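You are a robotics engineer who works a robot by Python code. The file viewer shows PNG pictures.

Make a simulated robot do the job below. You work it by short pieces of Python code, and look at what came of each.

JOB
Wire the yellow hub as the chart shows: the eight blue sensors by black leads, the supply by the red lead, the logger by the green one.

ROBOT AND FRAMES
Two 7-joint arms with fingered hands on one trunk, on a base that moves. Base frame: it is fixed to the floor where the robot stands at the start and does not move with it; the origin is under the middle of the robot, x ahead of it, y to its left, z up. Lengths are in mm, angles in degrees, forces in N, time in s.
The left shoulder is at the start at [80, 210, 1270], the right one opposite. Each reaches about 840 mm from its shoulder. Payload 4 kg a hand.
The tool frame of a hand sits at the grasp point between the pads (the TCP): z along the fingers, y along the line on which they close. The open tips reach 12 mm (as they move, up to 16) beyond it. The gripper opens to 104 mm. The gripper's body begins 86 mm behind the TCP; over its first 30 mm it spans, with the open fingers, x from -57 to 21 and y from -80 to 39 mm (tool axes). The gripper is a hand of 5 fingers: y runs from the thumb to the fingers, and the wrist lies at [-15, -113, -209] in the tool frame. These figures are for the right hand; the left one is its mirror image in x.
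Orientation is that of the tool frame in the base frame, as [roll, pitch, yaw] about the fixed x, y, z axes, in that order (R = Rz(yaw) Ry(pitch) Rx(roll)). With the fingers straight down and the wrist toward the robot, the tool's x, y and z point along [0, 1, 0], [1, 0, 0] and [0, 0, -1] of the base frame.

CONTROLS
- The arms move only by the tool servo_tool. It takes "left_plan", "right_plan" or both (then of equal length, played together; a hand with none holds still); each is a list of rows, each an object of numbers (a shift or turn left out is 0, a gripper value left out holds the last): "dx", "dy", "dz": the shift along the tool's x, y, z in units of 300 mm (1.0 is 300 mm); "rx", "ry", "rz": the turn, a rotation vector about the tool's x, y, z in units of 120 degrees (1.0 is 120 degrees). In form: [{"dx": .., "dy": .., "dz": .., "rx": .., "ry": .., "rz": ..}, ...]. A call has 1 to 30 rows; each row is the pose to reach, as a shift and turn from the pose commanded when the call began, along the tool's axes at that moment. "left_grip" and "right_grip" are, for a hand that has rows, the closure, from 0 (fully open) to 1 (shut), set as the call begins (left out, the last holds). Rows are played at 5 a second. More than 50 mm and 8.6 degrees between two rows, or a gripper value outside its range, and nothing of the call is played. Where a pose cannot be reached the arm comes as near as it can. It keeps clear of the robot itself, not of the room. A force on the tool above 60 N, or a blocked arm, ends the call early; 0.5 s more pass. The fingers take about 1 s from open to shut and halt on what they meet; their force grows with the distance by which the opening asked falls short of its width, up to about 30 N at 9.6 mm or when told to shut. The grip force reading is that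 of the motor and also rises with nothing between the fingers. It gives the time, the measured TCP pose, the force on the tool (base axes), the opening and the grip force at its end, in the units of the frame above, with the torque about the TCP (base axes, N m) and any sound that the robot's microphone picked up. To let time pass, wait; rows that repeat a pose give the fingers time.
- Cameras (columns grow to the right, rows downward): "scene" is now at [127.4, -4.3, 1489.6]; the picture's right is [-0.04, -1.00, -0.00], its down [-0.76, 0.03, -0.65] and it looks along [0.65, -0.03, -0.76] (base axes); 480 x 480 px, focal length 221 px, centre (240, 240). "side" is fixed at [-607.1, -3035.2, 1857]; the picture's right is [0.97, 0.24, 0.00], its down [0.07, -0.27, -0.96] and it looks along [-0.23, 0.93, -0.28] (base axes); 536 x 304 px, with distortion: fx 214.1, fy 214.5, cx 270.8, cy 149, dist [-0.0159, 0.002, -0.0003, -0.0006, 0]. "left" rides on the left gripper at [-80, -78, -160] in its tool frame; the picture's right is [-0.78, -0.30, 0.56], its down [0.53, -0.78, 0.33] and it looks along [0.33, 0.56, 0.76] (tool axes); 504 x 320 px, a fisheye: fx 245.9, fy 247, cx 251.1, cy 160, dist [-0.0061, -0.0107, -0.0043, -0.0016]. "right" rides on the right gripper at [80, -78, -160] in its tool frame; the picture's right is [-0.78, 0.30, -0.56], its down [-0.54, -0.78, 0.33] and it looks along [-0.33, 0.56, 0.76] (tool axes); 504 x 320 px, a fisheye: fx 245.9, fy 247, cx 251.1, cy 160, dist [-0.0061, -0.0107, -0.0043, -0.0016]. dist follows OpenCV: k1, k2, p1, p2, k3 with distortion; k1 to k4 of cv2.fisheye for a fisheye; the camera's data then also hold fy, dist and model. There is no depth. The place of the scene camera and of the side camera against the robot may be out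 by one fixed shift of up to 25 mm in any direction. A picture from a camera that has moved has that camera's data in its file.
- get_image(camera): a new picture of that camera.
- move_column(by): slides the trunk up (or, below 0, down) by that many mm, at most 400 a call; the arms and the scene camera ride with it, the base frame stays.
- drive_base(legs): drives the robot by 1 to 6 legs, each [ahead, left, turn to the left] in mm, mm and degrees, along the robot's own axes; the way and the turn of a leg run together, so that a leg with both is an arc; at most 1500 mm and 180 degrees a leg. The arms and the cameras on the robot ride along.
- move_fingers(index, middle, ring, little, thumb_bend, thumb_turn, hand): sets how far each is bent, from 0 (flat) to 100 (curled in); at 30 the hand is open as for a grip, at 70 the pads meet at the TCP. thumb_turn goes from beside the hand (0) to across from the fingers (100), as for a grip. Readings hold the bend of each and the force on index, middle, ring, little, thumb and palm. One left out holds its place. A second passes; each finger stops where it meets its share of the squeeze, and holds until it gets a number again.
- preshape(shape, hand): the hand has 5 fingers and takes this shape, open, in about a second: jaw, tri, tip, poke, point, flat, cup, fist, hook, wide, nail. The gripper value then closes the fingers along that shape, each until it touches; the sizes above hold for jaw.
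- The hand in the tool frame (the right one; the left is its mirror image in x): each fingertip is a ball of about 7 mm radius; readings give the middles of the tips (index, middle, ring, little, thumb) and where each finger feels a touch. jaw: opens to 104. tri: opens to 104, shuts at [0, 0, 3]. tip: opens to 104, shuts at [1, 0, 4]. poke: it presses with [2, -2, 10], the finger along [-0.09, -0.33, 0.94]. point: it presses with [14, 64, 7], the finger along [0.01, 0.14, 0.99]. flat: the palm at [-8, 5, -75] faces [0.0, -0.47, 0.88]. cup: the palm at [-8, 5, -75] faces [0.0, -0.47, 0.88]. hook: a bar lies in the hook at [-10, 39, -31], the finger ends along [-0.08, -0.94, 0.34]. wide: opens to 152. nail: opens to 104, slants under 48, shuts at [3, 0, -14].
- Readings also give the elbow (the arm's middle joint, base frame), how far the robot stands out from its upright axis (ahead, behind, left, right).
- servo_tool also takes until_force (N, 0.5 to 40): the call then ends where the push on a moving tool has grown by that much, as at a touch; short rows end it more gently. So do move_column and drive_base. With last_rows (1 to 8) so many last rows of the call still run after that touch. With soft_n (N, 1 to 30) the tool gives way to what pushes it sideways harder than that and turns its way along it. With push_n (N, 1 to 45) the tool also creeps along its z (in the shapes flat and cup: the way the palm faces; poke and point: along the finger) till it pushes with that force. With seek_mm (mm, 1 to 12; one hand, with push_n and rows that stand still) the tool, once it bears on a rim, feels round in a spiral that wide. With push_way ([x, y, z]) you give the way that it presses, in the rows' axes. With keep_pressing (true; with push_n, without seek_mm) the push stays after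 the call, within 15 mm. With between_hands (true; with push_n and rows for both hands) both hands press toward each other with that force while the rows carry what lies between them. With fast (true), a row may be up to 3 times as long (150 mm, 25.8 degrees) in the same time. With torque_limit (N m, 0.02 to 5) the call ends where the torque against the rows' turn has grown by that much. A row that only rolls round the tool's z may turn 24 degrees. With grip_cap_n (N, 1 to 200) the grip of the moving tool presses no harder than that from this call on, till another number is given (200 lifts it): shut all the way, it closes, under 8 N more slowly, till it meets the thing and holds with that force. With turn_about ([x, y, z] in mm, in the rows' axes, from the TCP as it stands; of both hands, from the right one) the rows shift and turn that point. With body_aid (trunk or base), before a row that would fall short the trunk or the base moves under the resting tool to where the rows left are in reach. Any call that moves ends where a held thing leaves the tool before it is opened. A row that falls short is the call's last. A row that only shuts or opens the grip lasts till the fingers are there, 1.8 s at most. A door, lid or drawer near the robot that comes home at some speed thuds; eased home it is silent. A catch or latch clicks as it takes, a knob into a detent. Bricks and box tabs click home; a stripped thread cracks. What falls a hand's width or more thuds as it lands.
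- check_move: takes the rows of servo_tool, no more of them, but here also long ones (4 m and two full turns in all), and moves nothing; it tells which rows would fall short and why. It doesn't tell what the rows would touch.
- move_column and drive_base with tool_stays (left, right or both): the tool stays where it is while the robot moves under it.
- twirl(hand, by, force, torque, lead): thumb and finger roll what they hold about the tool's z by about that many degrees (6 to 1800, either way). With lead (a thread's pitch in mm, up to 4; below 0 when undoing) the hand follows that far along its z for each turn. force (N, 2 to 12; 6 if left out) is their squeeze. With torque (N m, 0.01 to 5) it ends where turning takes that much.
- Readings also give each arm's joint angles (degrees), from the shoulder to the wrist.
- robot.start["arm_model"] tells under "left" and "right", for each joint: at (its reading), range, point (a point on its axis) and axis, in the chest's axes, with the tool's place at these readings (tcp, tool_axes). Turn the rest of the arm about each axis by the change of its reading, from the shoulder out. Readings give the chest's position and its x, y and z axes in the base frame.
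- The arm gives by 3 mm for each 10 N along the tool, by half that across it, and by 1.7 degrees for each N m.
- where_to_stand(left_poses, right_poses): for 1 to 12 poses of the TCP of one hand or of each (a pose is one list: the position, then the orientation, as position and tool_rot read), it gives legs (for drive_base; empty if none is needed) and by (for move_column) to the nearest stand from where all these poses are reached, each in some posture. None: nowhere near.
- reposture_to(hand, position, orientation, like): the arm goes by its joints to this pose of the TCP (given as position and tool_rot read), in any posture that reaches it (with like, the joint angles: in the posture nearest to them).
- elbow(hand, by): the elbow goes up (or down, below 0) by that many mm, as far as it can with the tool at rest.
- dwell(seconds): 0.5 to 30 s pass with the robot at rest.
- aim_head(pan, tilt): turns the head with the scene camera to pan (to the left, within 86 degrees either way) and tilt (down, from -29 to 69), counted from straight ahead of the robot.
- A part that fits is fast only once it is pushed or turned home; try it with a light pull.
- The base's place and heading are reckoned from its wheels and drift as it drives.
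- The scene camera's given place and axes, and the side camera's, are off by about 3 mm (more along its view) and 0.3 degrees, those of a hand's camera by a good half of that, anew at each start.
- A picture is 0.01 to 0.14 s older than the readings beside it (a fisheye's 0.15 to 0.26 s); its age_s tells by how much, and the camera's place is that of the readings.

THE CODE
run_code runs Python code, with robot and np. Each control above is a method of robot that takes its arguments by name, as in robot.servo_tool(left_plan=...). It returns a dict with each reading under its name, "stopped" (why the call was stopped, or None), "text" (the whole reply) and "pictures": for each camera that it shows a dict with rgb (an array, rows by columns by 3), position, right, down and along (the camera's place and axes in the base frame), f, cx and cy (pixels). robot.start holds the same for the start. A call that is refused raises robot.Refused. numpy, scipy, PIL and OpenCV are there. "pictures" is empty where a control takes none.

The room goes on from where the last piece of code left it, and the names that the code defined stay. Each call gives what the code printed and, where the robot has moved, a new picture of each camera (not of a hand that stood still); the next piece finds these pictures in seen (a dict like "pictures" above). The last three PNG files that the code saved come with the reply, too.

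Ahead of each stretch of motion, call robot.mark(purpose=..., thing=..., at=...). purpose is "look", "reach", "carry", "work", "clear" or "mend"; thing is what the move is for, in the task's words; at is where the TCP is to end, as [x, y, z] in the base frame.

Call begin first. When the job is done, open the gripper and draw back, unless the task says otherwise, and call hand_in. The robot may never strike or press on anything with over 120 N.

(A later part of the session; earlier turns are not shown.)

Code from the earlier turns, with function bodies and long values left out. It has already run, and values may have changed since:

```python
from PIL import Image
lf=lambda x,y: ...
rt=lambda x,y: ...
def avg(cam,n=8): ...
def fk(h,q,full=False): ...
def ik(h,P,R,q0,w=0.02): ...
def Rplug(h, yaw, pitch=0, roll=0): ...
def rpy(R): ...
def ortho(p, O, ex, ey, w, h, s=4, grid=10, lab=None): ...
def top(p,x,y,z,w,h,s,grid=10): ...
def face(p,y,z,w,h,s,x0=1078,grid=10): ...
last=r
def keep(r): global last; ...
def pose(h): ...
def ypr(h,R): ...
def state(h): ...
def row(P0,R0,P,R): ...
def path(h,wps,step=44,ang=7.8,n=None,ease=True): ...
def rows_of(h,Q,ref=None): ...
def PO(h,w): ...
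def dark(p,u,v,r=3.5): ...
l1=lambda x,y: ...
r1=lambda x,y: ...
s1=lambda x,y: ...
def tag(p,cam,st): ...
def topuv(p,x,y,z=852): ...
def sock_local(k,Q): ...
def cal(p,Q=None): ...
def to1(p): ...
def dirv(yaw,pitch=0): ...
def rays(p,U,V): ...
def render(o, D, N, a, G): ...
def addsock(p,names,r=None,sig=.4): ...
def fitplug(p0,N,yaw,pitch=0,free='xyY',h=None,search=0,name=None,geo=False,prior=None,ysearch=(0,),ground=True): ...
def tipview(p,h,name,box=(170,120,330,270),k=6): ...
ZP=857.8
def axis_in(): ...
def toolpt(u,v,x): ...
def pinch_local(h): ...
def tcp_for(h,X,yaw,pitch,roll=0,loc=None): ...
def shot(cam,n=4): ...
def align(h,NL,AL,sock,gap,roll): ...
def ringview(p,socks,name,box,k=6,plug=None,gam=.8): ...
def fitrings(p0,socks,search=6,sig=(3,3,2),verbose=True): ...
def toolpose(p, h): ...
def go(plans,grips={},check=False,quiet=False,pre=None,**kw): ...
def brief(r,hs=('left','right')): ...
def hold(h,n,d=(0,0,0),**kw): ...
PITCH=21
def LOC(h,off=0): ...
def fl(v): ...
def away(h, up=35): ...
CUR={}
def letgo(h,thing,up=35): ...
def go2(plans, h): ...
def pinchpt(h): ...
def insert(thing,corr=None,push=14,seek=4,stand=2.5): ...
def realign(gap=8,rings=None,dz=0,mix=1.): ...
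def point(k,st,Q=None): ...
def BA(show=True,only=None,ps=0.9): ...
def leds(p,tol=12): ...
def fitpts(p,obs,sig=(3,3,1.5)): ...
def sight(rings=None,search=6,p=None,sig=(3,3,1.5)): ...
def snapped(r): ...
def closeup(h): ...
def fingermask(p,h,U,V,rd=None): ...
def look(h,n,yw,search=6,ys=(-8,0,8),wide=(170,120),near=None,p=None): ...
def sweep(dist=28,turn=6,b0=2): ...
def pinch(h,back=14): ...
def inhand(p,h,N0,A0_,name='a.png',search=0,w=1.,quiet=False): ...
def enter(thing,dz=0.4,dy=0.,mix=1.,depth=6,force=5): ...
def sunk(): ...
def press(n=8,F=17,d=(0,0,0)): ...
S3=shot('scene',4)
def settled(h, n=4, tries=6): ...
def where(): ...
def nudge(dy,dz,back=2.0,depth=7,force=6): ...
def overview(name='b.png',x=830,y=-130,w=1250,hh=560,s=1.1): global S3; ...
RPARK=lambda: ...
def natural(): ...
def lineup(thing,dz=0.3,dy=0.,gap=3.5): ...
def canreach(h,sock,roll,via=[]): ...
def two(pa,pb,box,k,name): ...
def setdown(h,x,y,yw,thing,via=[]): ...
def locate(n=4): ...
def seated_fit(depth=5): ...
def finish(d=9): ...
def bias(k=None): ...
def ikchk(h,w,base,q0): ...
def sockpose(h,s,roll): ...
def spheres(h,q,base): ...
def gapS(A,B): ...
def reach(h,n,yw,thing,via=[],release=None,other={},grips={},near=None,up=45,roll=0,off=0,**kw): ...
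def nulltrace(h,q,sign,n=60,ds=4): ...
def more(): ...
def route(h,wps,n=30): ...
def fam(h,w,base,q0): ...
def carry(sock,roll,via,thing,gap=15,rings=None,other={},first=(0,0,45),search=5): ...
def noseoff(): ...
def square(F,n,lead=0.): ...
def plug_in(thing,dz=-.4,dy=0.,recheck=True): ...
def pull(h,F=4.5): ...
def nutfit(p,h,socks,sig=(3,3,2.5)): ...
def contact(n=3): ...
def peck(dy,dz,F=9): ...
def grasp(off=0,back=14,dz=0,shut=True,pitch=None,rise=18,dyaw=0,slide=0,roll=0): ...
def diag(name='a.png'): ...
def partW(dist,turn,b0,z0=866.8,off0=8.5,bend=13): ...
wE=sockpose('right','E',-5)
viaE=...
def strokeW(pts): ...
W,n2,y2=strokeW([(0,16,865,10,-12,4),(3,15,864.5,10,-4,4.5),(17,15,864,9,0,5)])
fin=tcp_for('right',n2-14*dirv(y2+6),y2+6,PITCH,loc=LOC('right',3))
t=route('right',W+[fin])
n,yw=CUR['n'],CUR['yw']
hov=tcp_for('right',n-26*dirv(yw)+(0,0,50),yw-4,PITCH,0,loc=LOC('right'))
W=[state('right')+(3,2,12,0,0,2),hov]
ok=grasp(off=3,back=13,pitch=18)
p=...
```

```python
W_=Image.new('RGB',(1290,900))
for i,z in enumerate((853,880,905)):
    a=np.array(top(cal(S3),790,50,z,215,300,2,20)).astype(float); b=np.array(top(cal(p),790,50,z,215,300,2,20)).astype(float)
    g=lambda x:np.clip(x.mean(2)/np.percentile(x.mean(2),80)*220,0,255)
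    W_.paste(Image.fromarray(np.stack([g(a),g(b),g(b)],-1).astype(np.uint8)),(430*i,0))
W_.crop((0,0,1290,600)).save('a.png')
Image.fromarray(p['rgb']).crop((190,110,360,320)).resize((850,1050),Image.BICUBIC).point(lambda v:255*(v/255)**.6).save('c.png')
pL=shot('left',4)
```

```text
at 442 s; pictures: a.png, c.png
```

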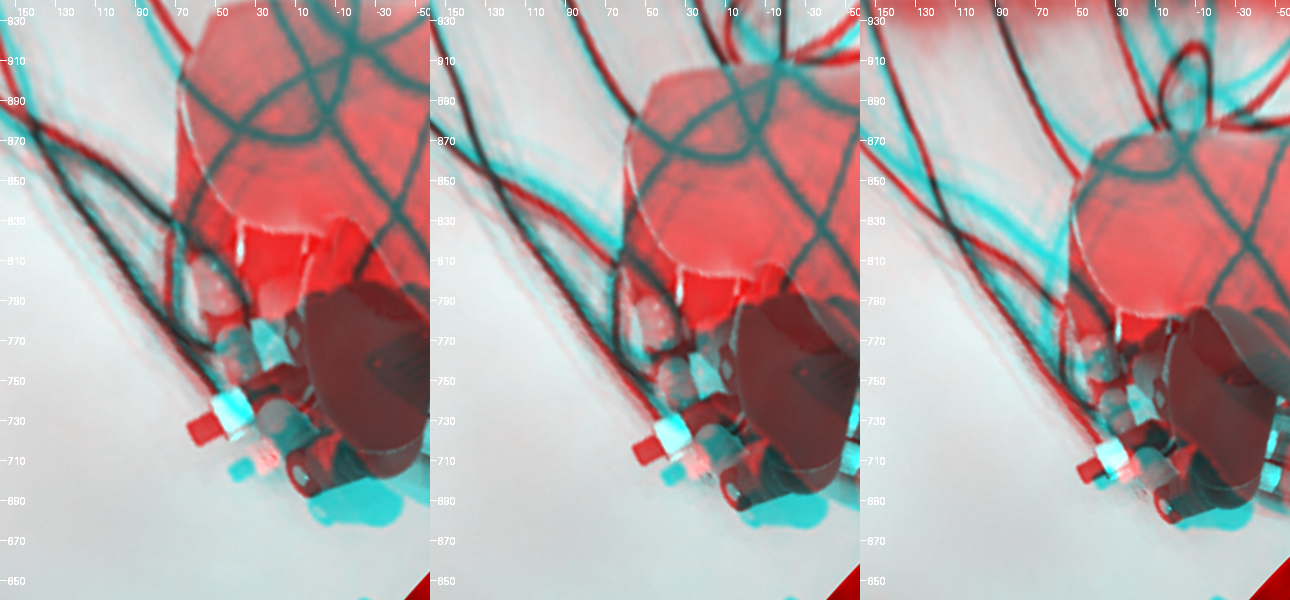

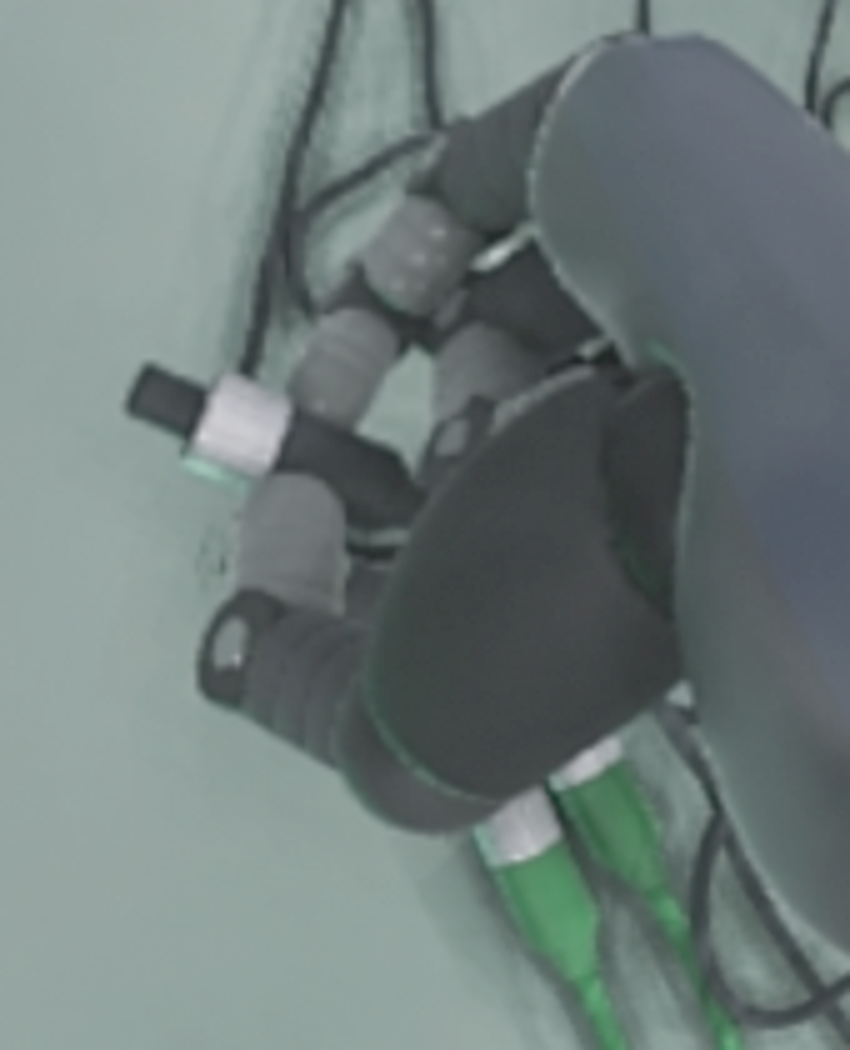

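```python
print(carry('E',-3,[(765,25,945,98,25,0),(845,15,990,68,30,0),(895,-150,1020,35,28,0),(925,-285,985,10,23,-3)],'black lead to sensor E',rings=['E'],first=None))
overview(x=800,y=-150,w=700,hh=420,s=1.8)
```

```text
R t 446.9 [ 992.6 -308.   888.7    4.4   17.8   -3.1] F [0.6, -0.6, 0.0] w 7.2 ff [20.1, 0.0, 0.1, 0.1, 19.9, 0.1] q [-36  11  42  99 -43 -81  81] elb [ 622 -152  973]
  > right_touch: [[2.5, 5.0, -12.3], -, -, -, [2.6, -9.0, -14.0]]
camera shift [ 1.6  0.9 -2.2] ['lE', 'lF', 'lG', 'lH'] rms px 0.09
nut [1003.7 -304.   901. ] yaw 2.2 pitch -2.7 | tool nut [ 14.2  -0.8 -10.5] tip [29.4 -0.2 -4.7] lean 20.8 skew 2.2
tip - socket (along,left,up) [-14.7   2.8  -3.2]
None
at 447 s; pictures: scene, right, side, a.png, b.png
```

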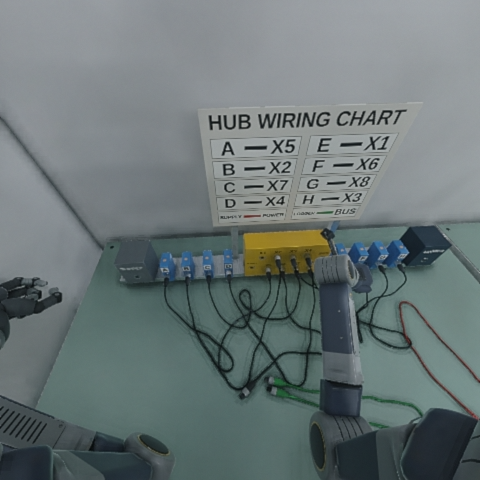

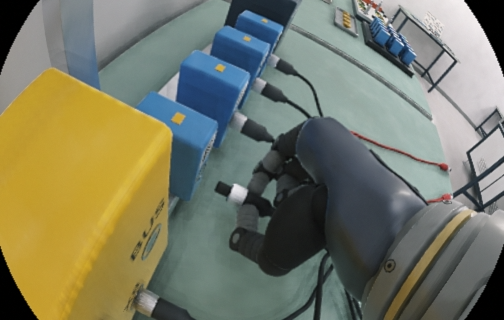

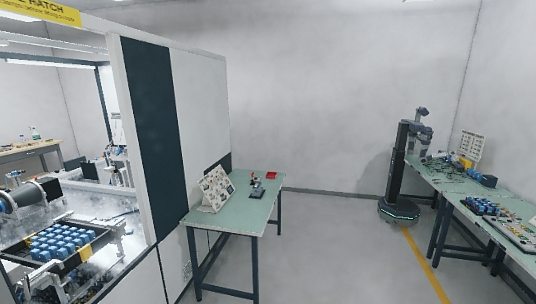

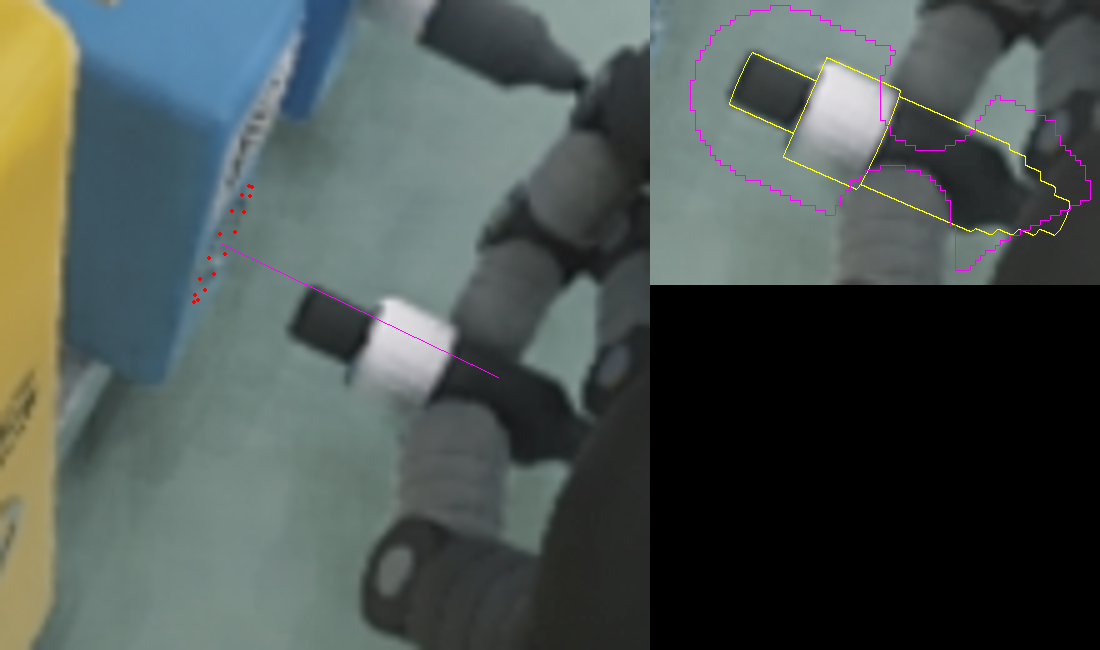

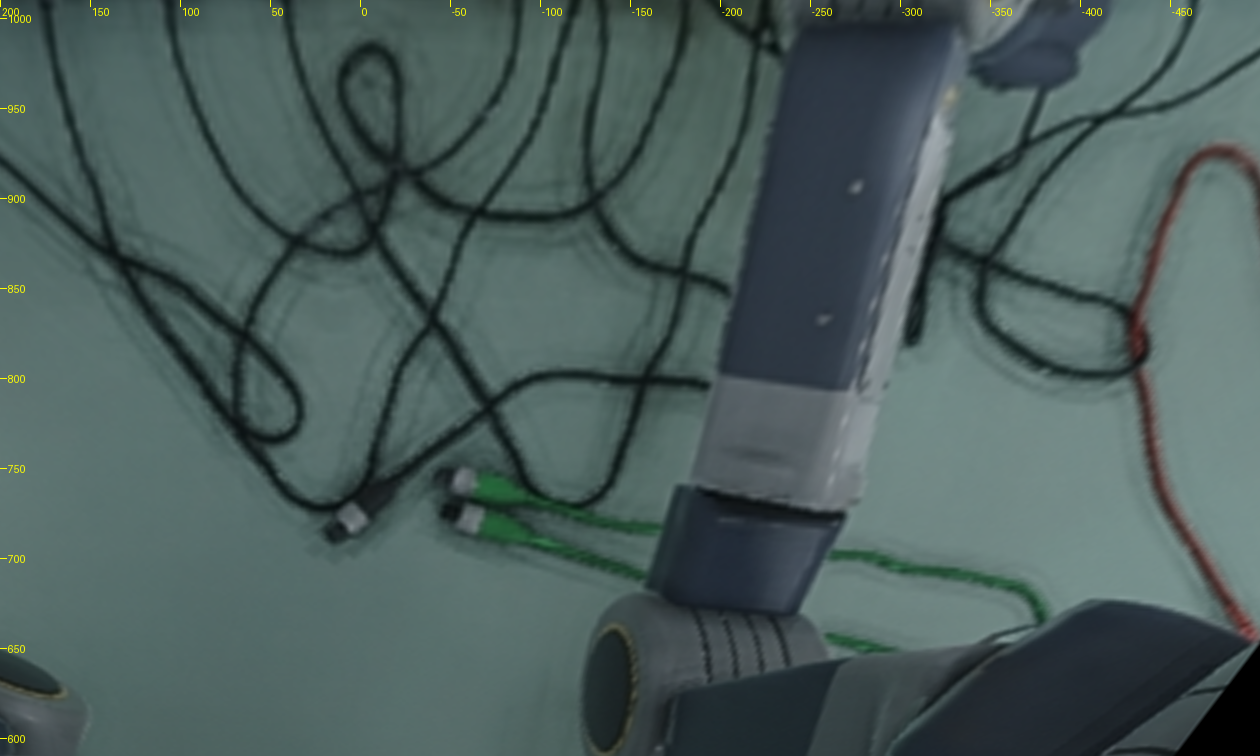

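```python
print(bias(1.5)); print(plug_in('black lead into sensor E',**bias(1.5)))
```

```text
{'dy': 0.7347796272840608, 'dz': 1.2991549239352265}
R t 447.8 [1003.7 -309.5  890.8    3.9   20.7   -2.9] F [-0.3, -0.5, 0.1] w 7.3 ff [13.1, 0.0, 0.0, 0.0, 13.3, 0.0] q [-35  11  42  98 -43 -79  83] elb [ 625 -149  974]
  > right_touch: [[3.7, 5.3, -12.5], -, -, -, [2.2, -10.0, -14.0]]
camera shift [2.  1.1 0.6] ['lE', 'lF', 'lG', 'lH'] rms px 0.16
after line-up [-4.7  1.2  1.3]
R t 449.9 [1012.5 -310.7  891.9    3.6   20.5   -2.9] F [-7.5, 0.2, 0.1] w 7.3 ff [27.4, 0.0, 0.0, 0.0, 27.3, 0.1] q [-34  14  42  96 -44 -78  82] elb [ 638 -140  978]
  > right_mean force: [-4.36, -0.57, -0.01]
  > right_touch: [[2.0, 4.5, -12.2], -, -, -, [2.6, -9.5, -13.0]]
nose at (depth,left,up) [ 4.5 -1.4 -0.1]
False
at 450 s; pictures: scene, right, side, a.png
```

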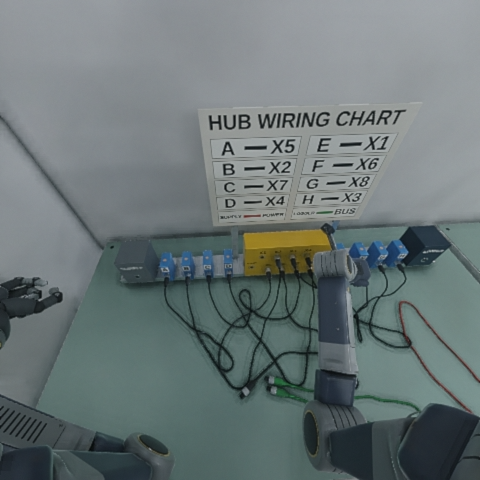

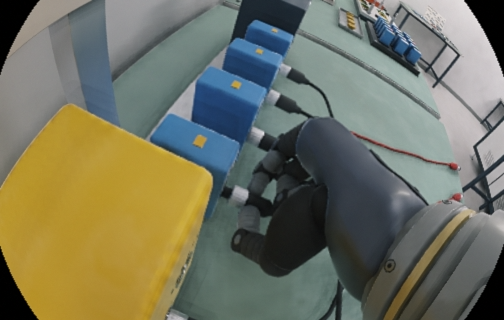

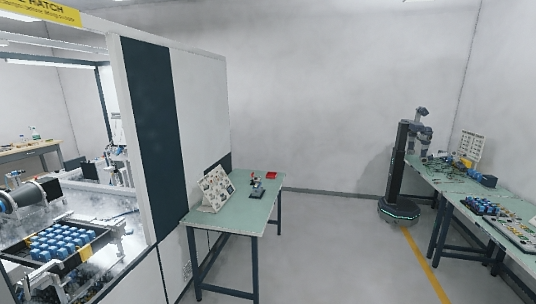

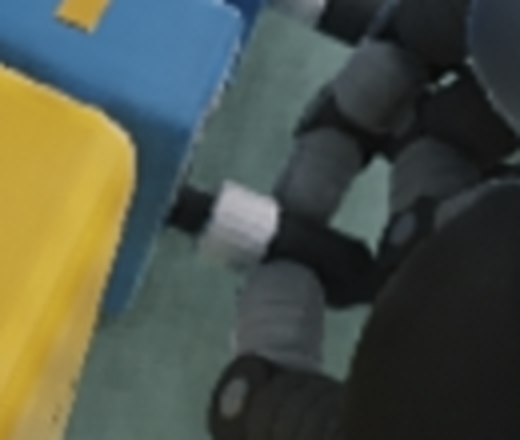

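```python
s=square(19,8,.7)
if not s and noseoff()[0]>9: s=square(24,6)
closeup('right'); print(s,CUR['pull'])
```

```text
R t 452.1 [1017.  -310.8  891.     3.3   20.4   -2.9] F [-17.0, -3.0, 0.9] w 7.4 ff [28.4, 0.0, 0.0, 0.0, 27.8, 0.1] q [-33  16  42  94 -46 -78  82] elb [ 647 -138  978]
  > right_mean force: [-15.76, -2.33, 0.62]
  > right_touch: [[2.9, 6.3, -12.7], -, -, -, [1.1, -7.6, -12.6]]
nose at (depth,left,up) [ 9.  -1.8 -1.1]
False 0
at 452 s; pictures: scene, right, side, a.png
```

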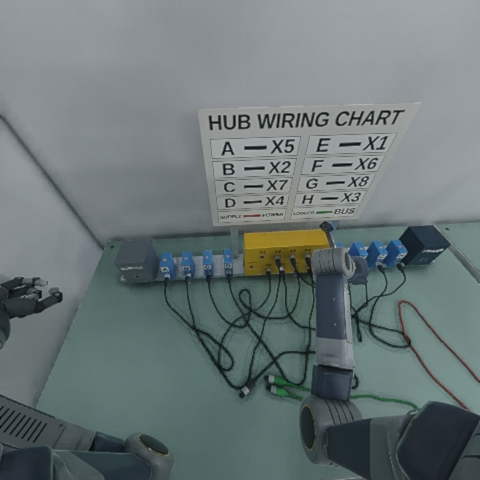

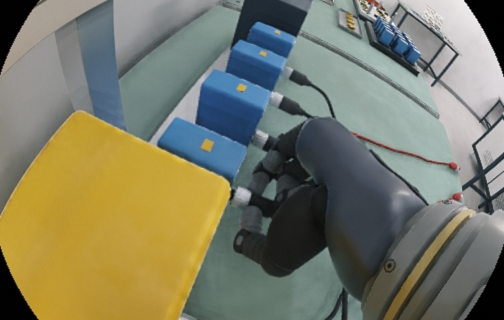

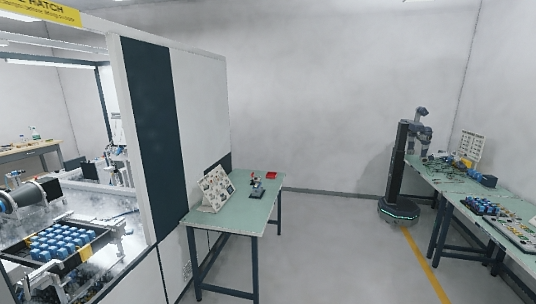

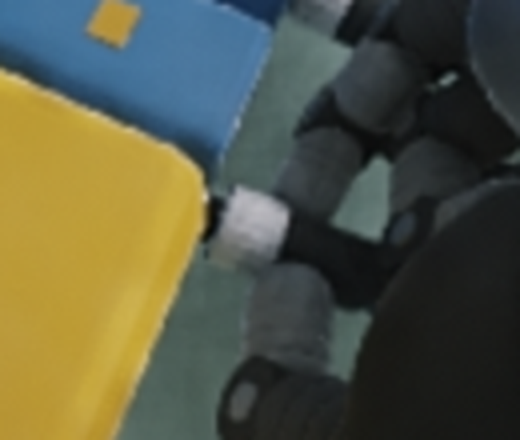

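```python
s=press(8,23,d=[(0,.3,.7),(0,.7,1.5),(0,1,2.2)])
closeup('right'); print(s,CUR['pull'])
```

```text
R t 453.9 [1022.8 -309.6  894.3    3.    20.3   -2.9] F [-22.5, -1.2, -0.2] w 6.6 ff [28.3, 0.0, 0.0, 0.1, 29.6, 0.0] q [-33  17  42  93 -46 -78  82] elb [ 652 -137  979]
  > right_mean force: [-20.75, -1.51, -1.31]
  > right_touch: [[3.5, 6.0, -12.3], -, -, -, [0.6, -8.3, -13.1]]
  > heard: snap
nose at (depth,left,up) [14.9 -0.9  2.2]
R t 454.9 [1018.8 -306.4  893.3    3.6   20.5   -2.8] F [6.1, -2.9, -1.2] w 5.6 ff [27.1, 0.1, 0.1, 0.0, 24.0, 0.0] q [-34  14  42  96 -45 -78  82] elb [ 640 -140  978]
  > right_mean force: [5.87, -3.29, -1.18]
  > right_touch: [[4.6, 5.7, -11.4], -, -, -, [2.0, -8.0, -12.9]]
pull 5.8 N, gave 4.0 mm of 17.4
True 5.763788809021904
at 455 s; pictures: scene, left, side, a.png
```

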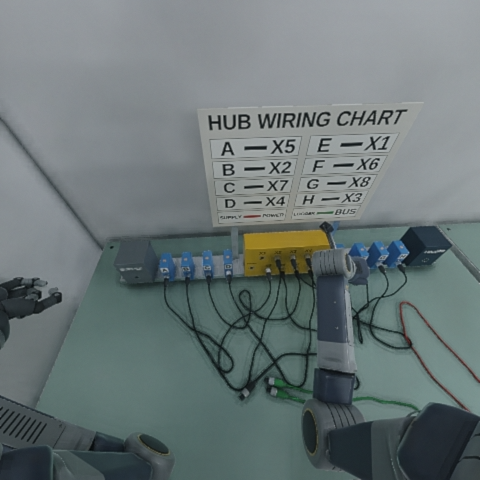

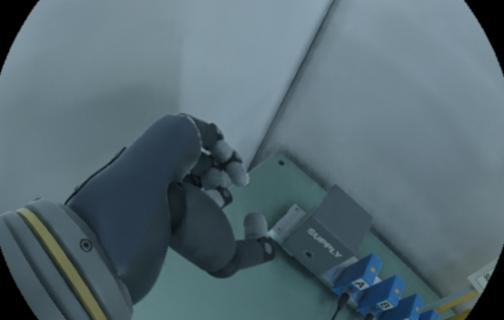

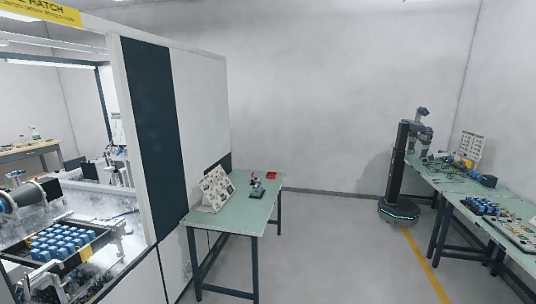

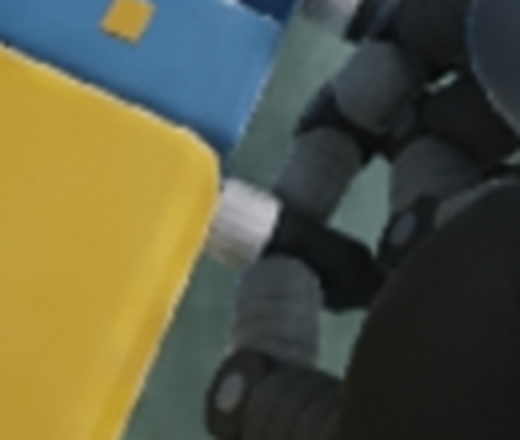

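```python
pS=shot('scene',4); f=fitplug(pS,(722,4,ZP),133,search=6); print(f)
n,yw=f[0],f[1]; hov=tcp_for('right',n-20*dirv(yw)+(0,0,45),yw,PITCH,loc=LOC('right')); low=tcp_for('right',n-14*dirv(yw)+12*dirv(yw+90),yw,PITCH,loc=LOC('right'))
wX=sockpose('right','X1',-17)
via=[(905,-200,995,35,21,0),(825,-20,950,90,21,0)]
back=[low+(0,0,45,0,0,0),(770,25,945,98,25,0),(860,10,990,55,25,-8),wX-(75,0,-10,0,0,0),wX]
print(route('right',[away('right')]+via+[hov,low])); t=route('right',[away('right')]+via+[hov,low]+back); print(t)
if t.startswith('every'): print(reach('right',n,yw,'black lead for sensor E, other plug',via=via,release='right',near=11))
```

```text
(array([723.6,   6.1, 857.8]), 134.86989416393672, 0.0)
every row is in reach
every row is in reach
R t 459.9 [732.   -7.7 889.1 135.2  21.   -0. ] F [0.3, -0.3, 0.2] w 23.6 ff [0.0, 0.0, 0.1, 0.1, 0.0, 0.1] q [-78 -44  31 128  34 -49  12] elb [ 546 -402 1068]
plug (array([720. ,   6.5, 857.8]), 132.88081237566075, 0.0)
None
at 460 s; pictures: scene, right, side, a.png
```

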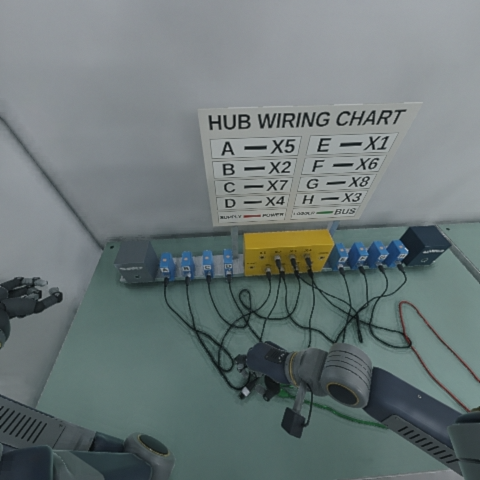

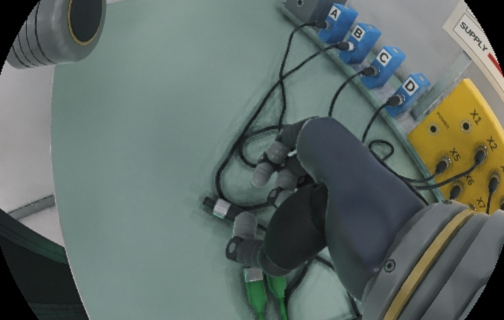

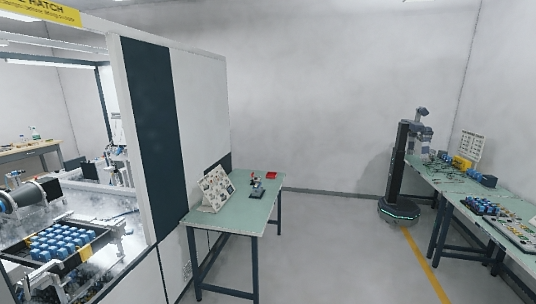

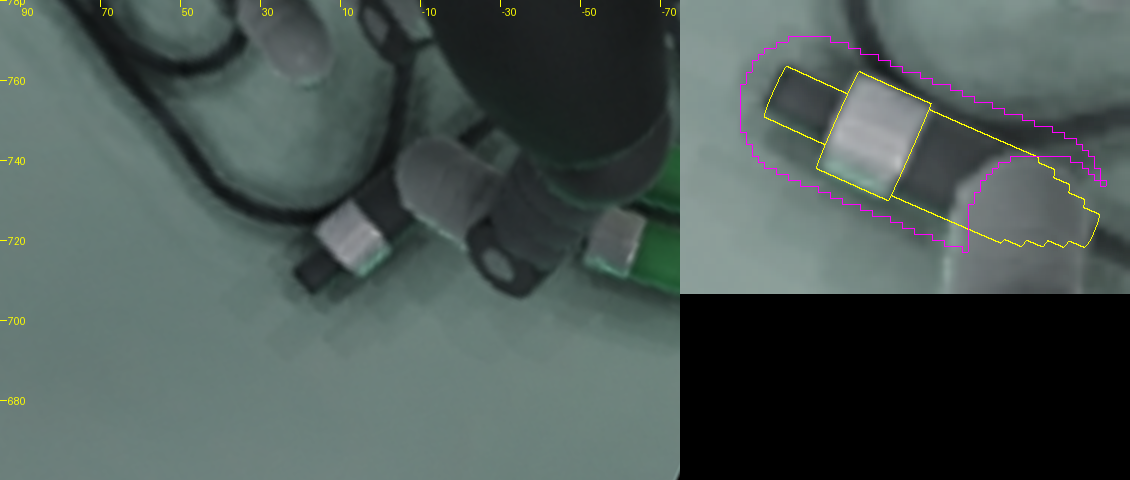

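```python
W,n2,y2=strokeW([(0,-14,878,0,0,5),(0,-15,858.3,0,0,4.5),(0,-3,858,0,0,3),(0,14.5,857.8,0,0,3)])
t=route('right',W); print(t)
if t.startswith('every'):
    r=go({'right':W},step=10,ang=4.5); look('right',CUR['n'],CUR['yw'],search=9,ys=(-10,0,10),near=12)
    Image.fromarray(CUR['pic']['rgb']).crop((190,120,320,250)).resize((910,910),Image.BICUBIC).point(lambda v:255*(v/255)**.6).save('c.png'); overview(x=760,y=-20,w=360,hh=260,s=3.4)
```

```text
every row is in reach
R t 462.6 [726.6  -0.5 846.1 133.2  21.1  -0.3] F [-1.4, 1.6, 4.7] w 22.9 ff [0.1, 0.3, 0.1, 0.0, 0.0, 0.0] q [-77 -44  24 121  29 -40  14] elb [ 546 -400 1066]
  > right_touch: [-, [-7.9, 6.1, -22.9], -, -, -]
plug (array([721. ,   6.8, 857.8]), 129.09211681616387, 0.0)
at 463 s; pictures: scene, right, side, a.png, c.png, b.png
```

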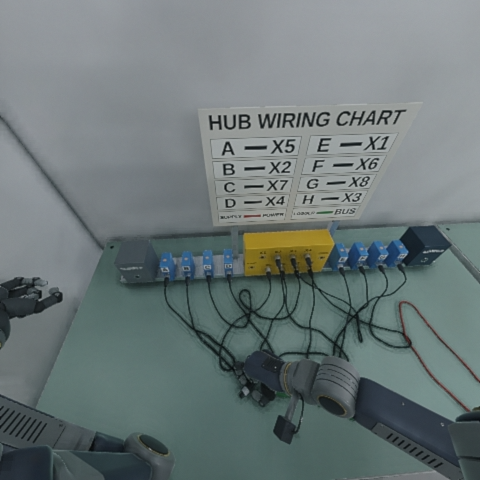

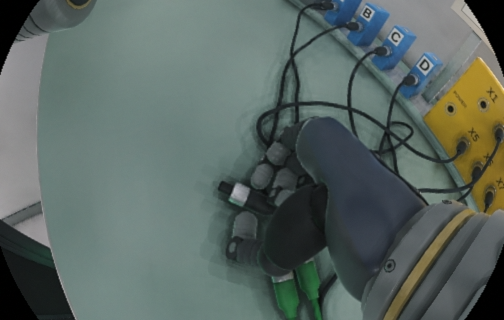

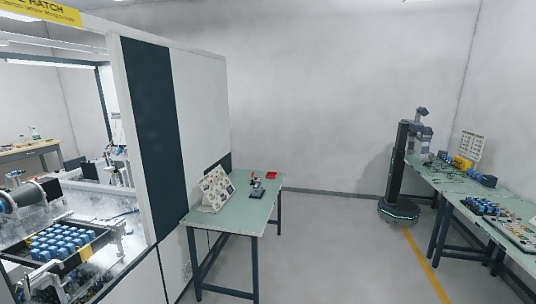

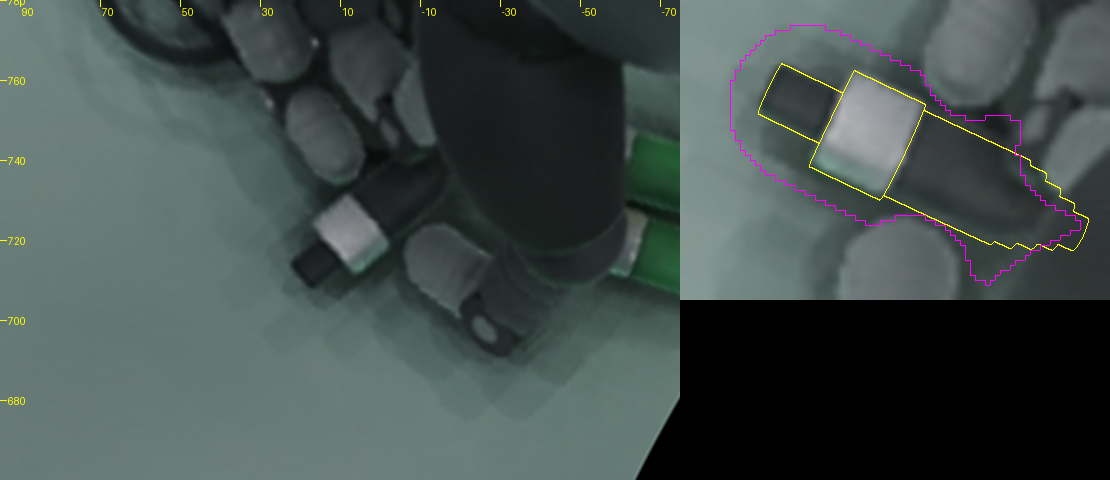

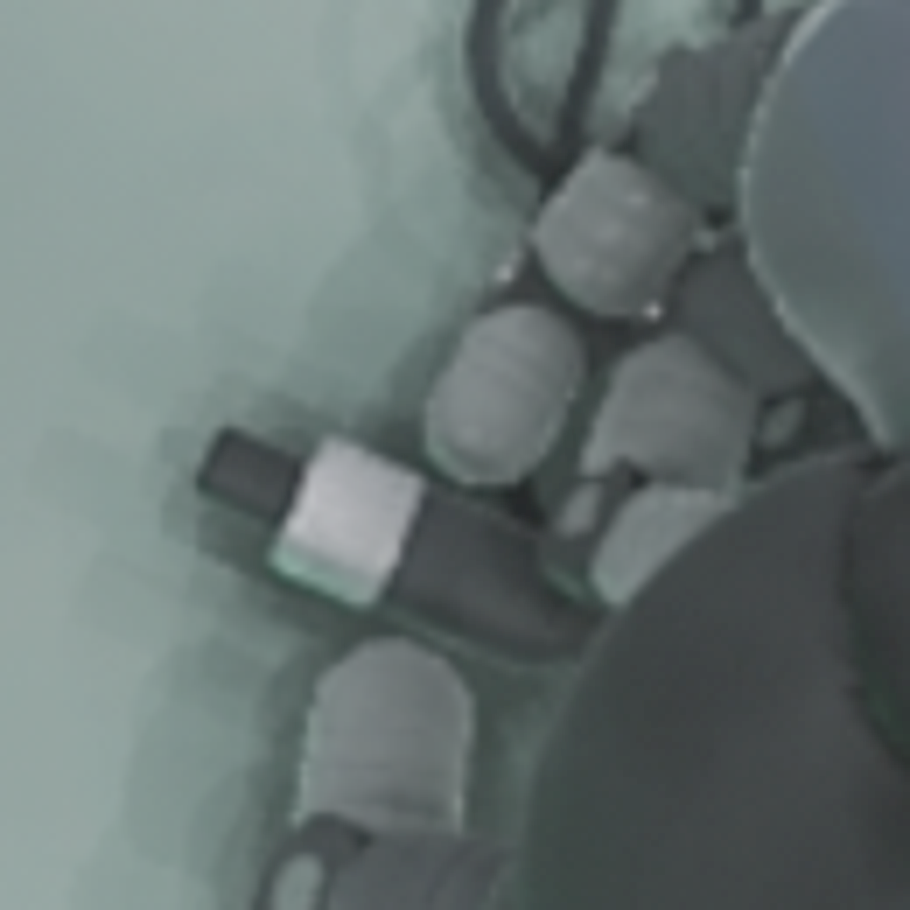

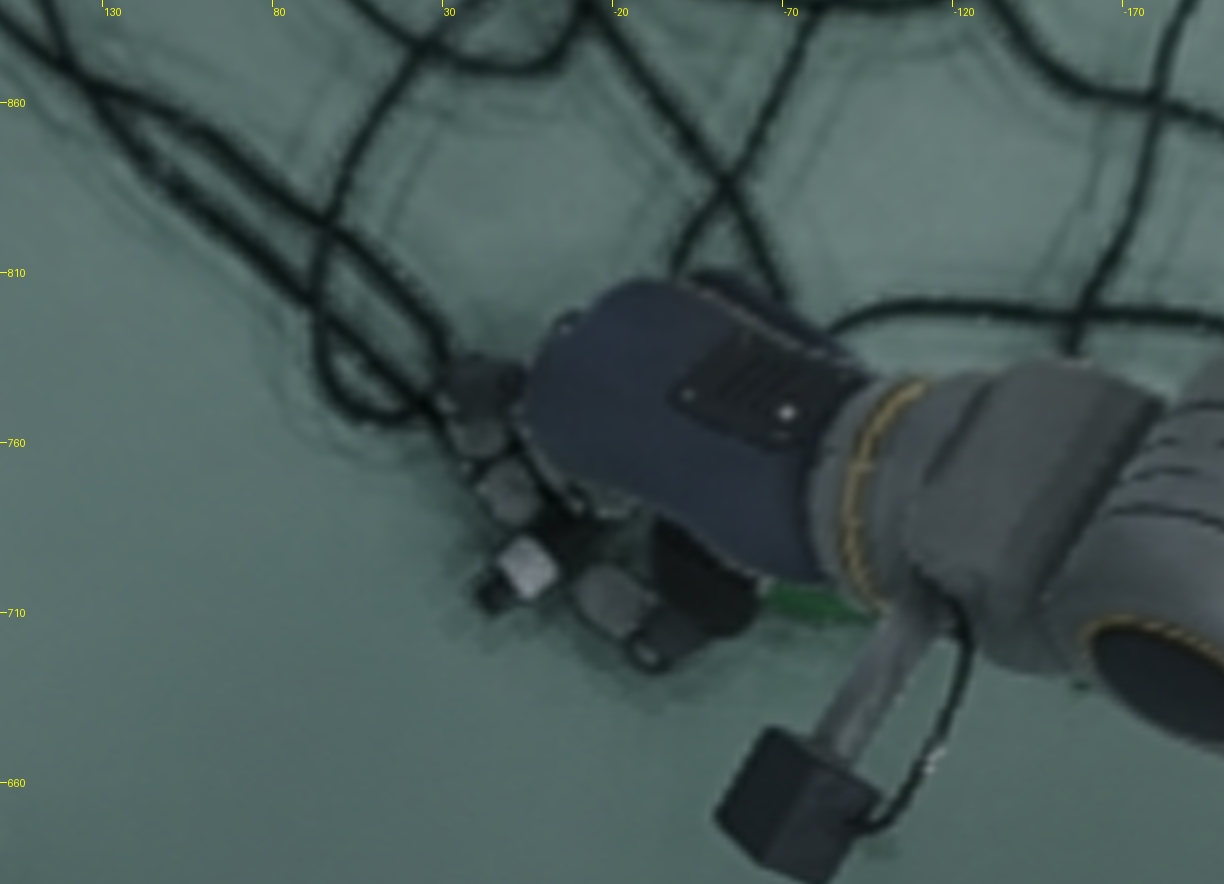

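```python
CUR['yw']=131
ok=grasp(rise=.5,off=1.5,back=13.5); print(ok)
if ok:
    print(carry('X1',-17,[(775,20,950,98,25,0),(860,10,1000,55,25,-8)],'black lead for sensor E, to hub socket X1',rings=['X1','POWER'],first=(0,0,45)))
    overview(x=800,y=-150,w=700,hh=420,s=1.8)
```

```text
R t 463.5 [727.4  -2.5 845.4 130.7  21.4  -0.4] F [-2.3, 2.8, 8.3] w 22.9 ff [0.0, 0.1, 0.0, 0.0, 0.1, 0.1] q [-75 -43  22 121  26 -39  16] elb [ 535 -398 1067]
not shut
False
at 463 s; pictures: scene, side, a.png
```

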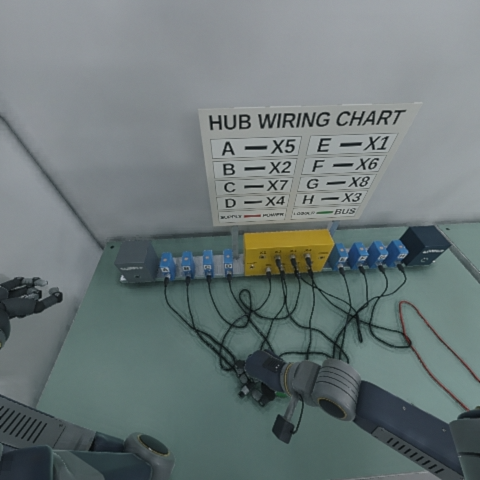

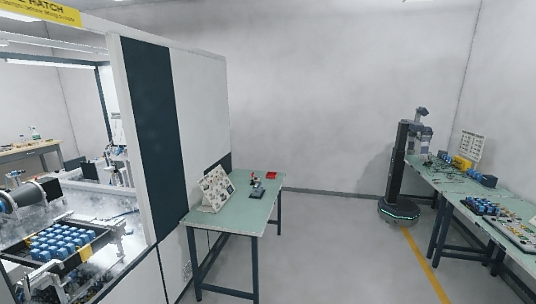

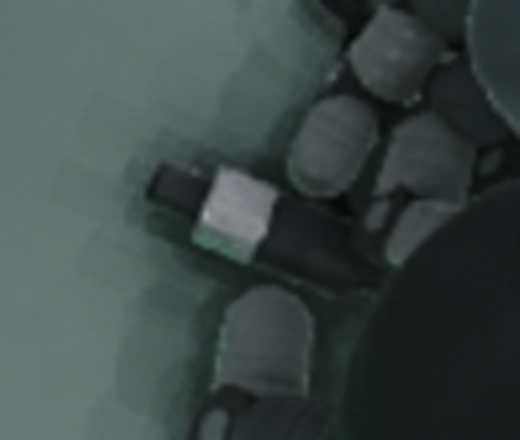

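```python
P,R=pose('right'); F=np.array(last['right_ft_force']); M=np.array(last['right_wrist_torque'])*1000
r0=np.cross(F,M)/(F@F); print(F,M)
for z in(850,858,866,875):
    X=P+r0+F*(z-(P+r0)[2])/F[2]; print(np.round(X),np.round(R.T@(X-P)))
```

```text
[-2.3  2.8  8.3] [  40. -170.  100.]
[748.   5. 850.] [-6. 20. -7.]
[745.   7. 858.] [  1.  20. -13.]
[743.  10. 866.] [  7.  20. -19.]
[741.  13. 875.] [ 14.  21. -26.]
at 463 s; pictures: none, as the robot has not moved
```

```python
robot.mark(purpose='mend',thing='black lead for sensor E, other plug',at=fl(pose('right')[0]))
W,n2,y2=strokeW([(-5,25,857.6,0,0,1.5),(-5,25,863,0,0,1.5),(0,12,863,0,0,3),(0,12.5,857.6,0,0,3)])
r=go({'right':W},step=7,ang=4.5); look('right',CUR['n'],CUR['yw'],search=9,ys=(-10,0,10),near=12)
Image.fromarray(CUR['pic']['rgb']).crop((190,120,320,250)).resize((910,910),Image.BICUBIC).point(lambda v:255*(v/255)**.6).save('c.png'); overview(x=760,y=-20,w=360,hh=260,s=3.4); print(last['right_wrist_torque'])
```

```text
R t 465.6 [732.6  -5.8 843.4 130.7  20.6  -0.2] F [3.4, 0.8, 9.2] w 26.0 ff [4.2, 0.0, 0.1, 0.0, 0.1, 0.1] q [-75 -43  23 121  26 -40  16] elb [ 536 -395 1062]
  > right_touch: [[-1.8, 16.1, -6.6], -, -, -, -]
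plug (array([730. ,  10. , 857.8]), 126.35978767317545, 0.0)
[0.08, -0.17, 0.0]
at 466 s; pictures: scene, right, side, a.png, c.png, b.png
```

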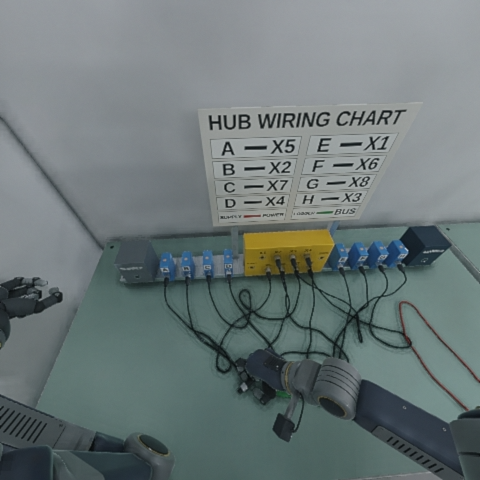

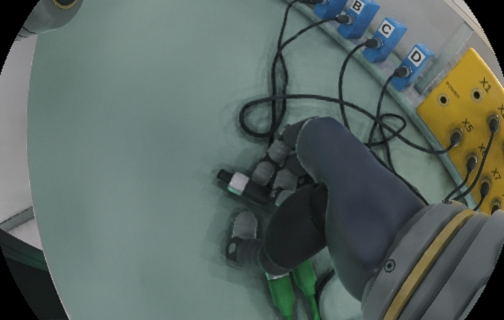

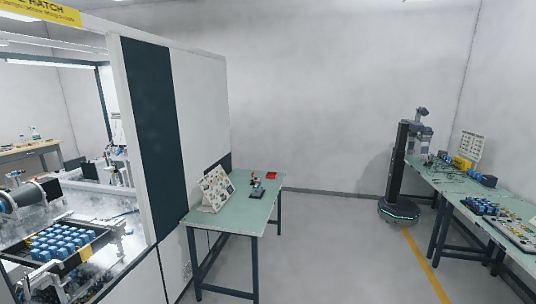

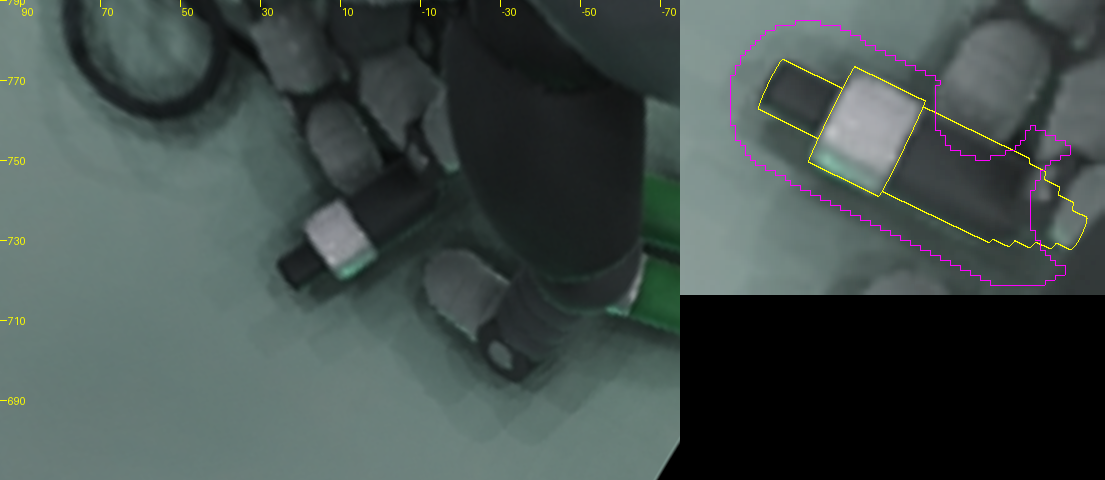

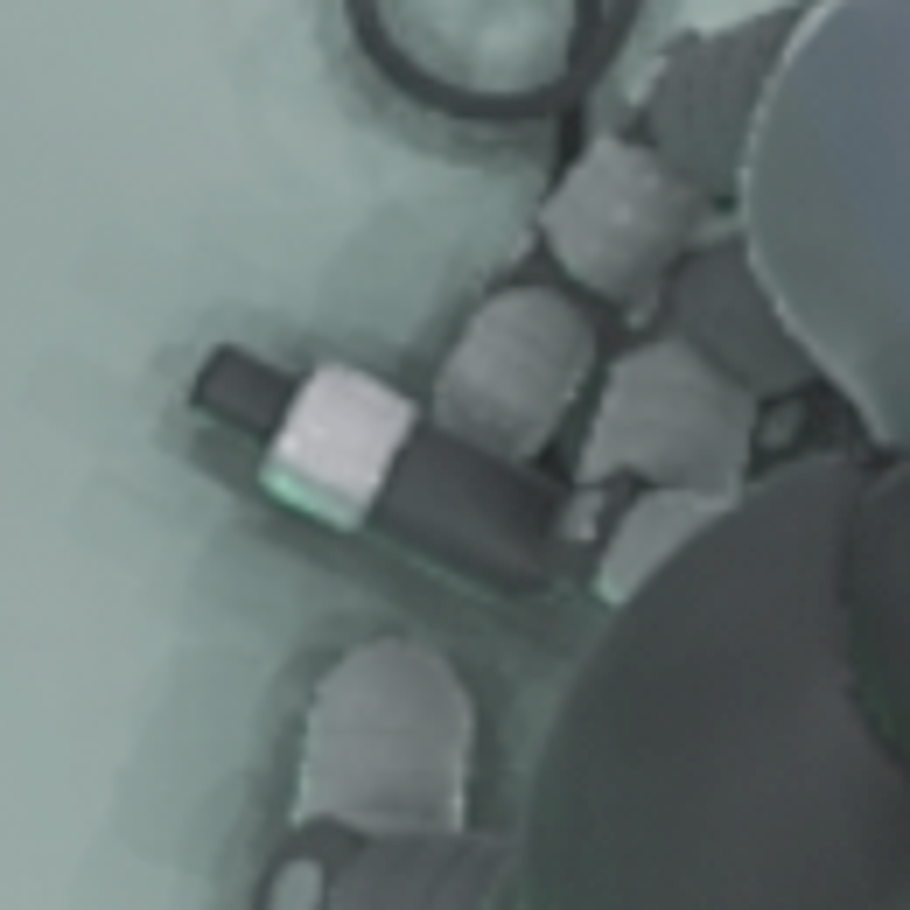

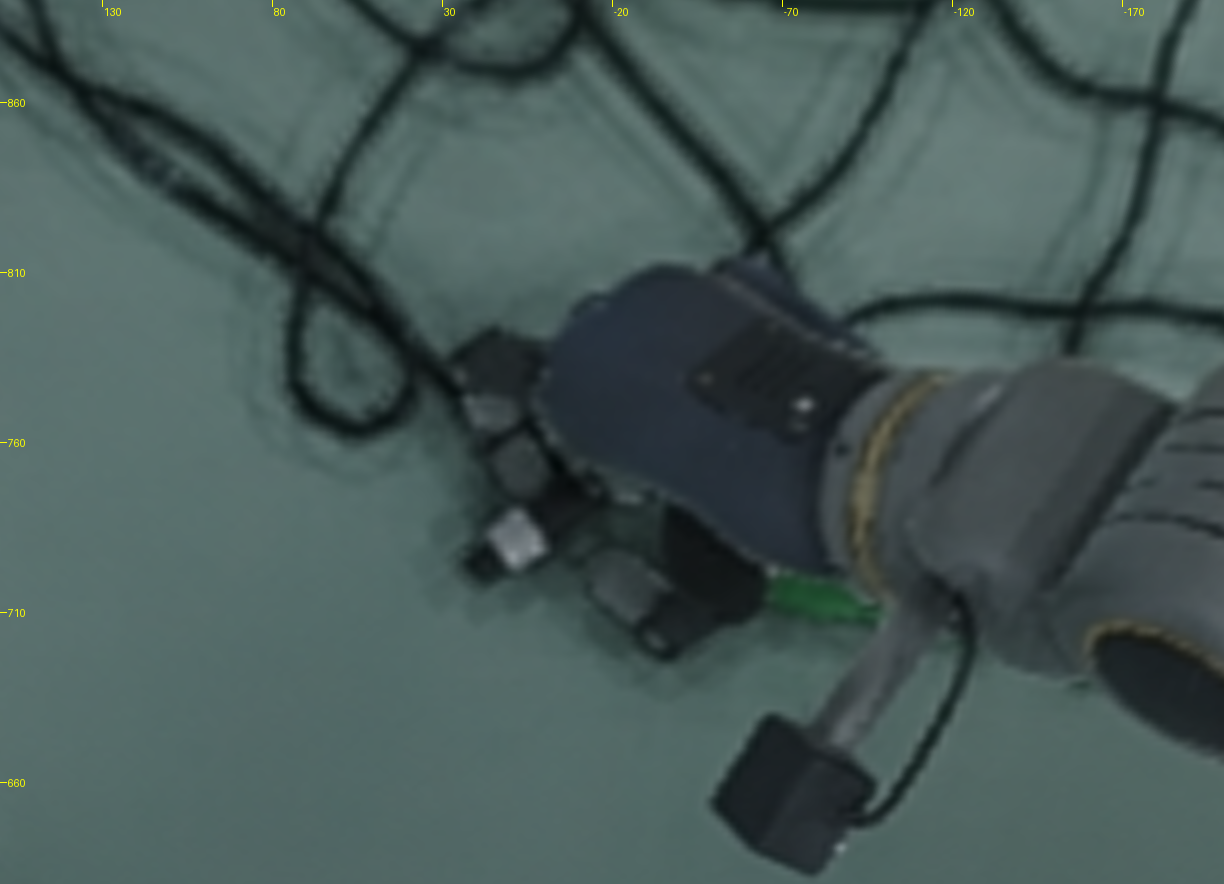

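```python
F=np.array(last['right_ft_force']); hold('right',1,d=[F*np.array([.3,.3,.35])])
print(pinch('right',13.5)); closeup('right')
```

```text
R t 466.6 [730.5  -5.6 843.9 130.8  20.5   0. ] F [-0.3, -0.8, 2.8] w 24.4 ff [0.1, 0.0, 0.0, 0.0, 0.0, 0.1] q [-74 -43  23 121  26 -40  16] elb [ 536 -395 1062]
  > stopped in row 1 (right hand): the held thing left the tool; the commanded pose is now the measured one
R t 468.6 [729.9  -5.7 844.9 130.7  20.5   0.1] F [0.8, 0.7, 2.8] w 9.9 ff [5.0, 0.1, 0.0, 0.1, 5.2, 0.0] q [-75 -43  23 121  27 -40  16] elb [ 536 -395 1062]
  > right_mean force: [0.82, 0.92, 2.84]
  > right_touch: [[3.0, 7.3, -12.4], -, -, -, [2.3, -7.6, -14.8]]
in hand: nut [17.2 -0.5 -9.4] skew -3.9
True
at 469 s; pictures: scene, right, side, c.png, a.png
```

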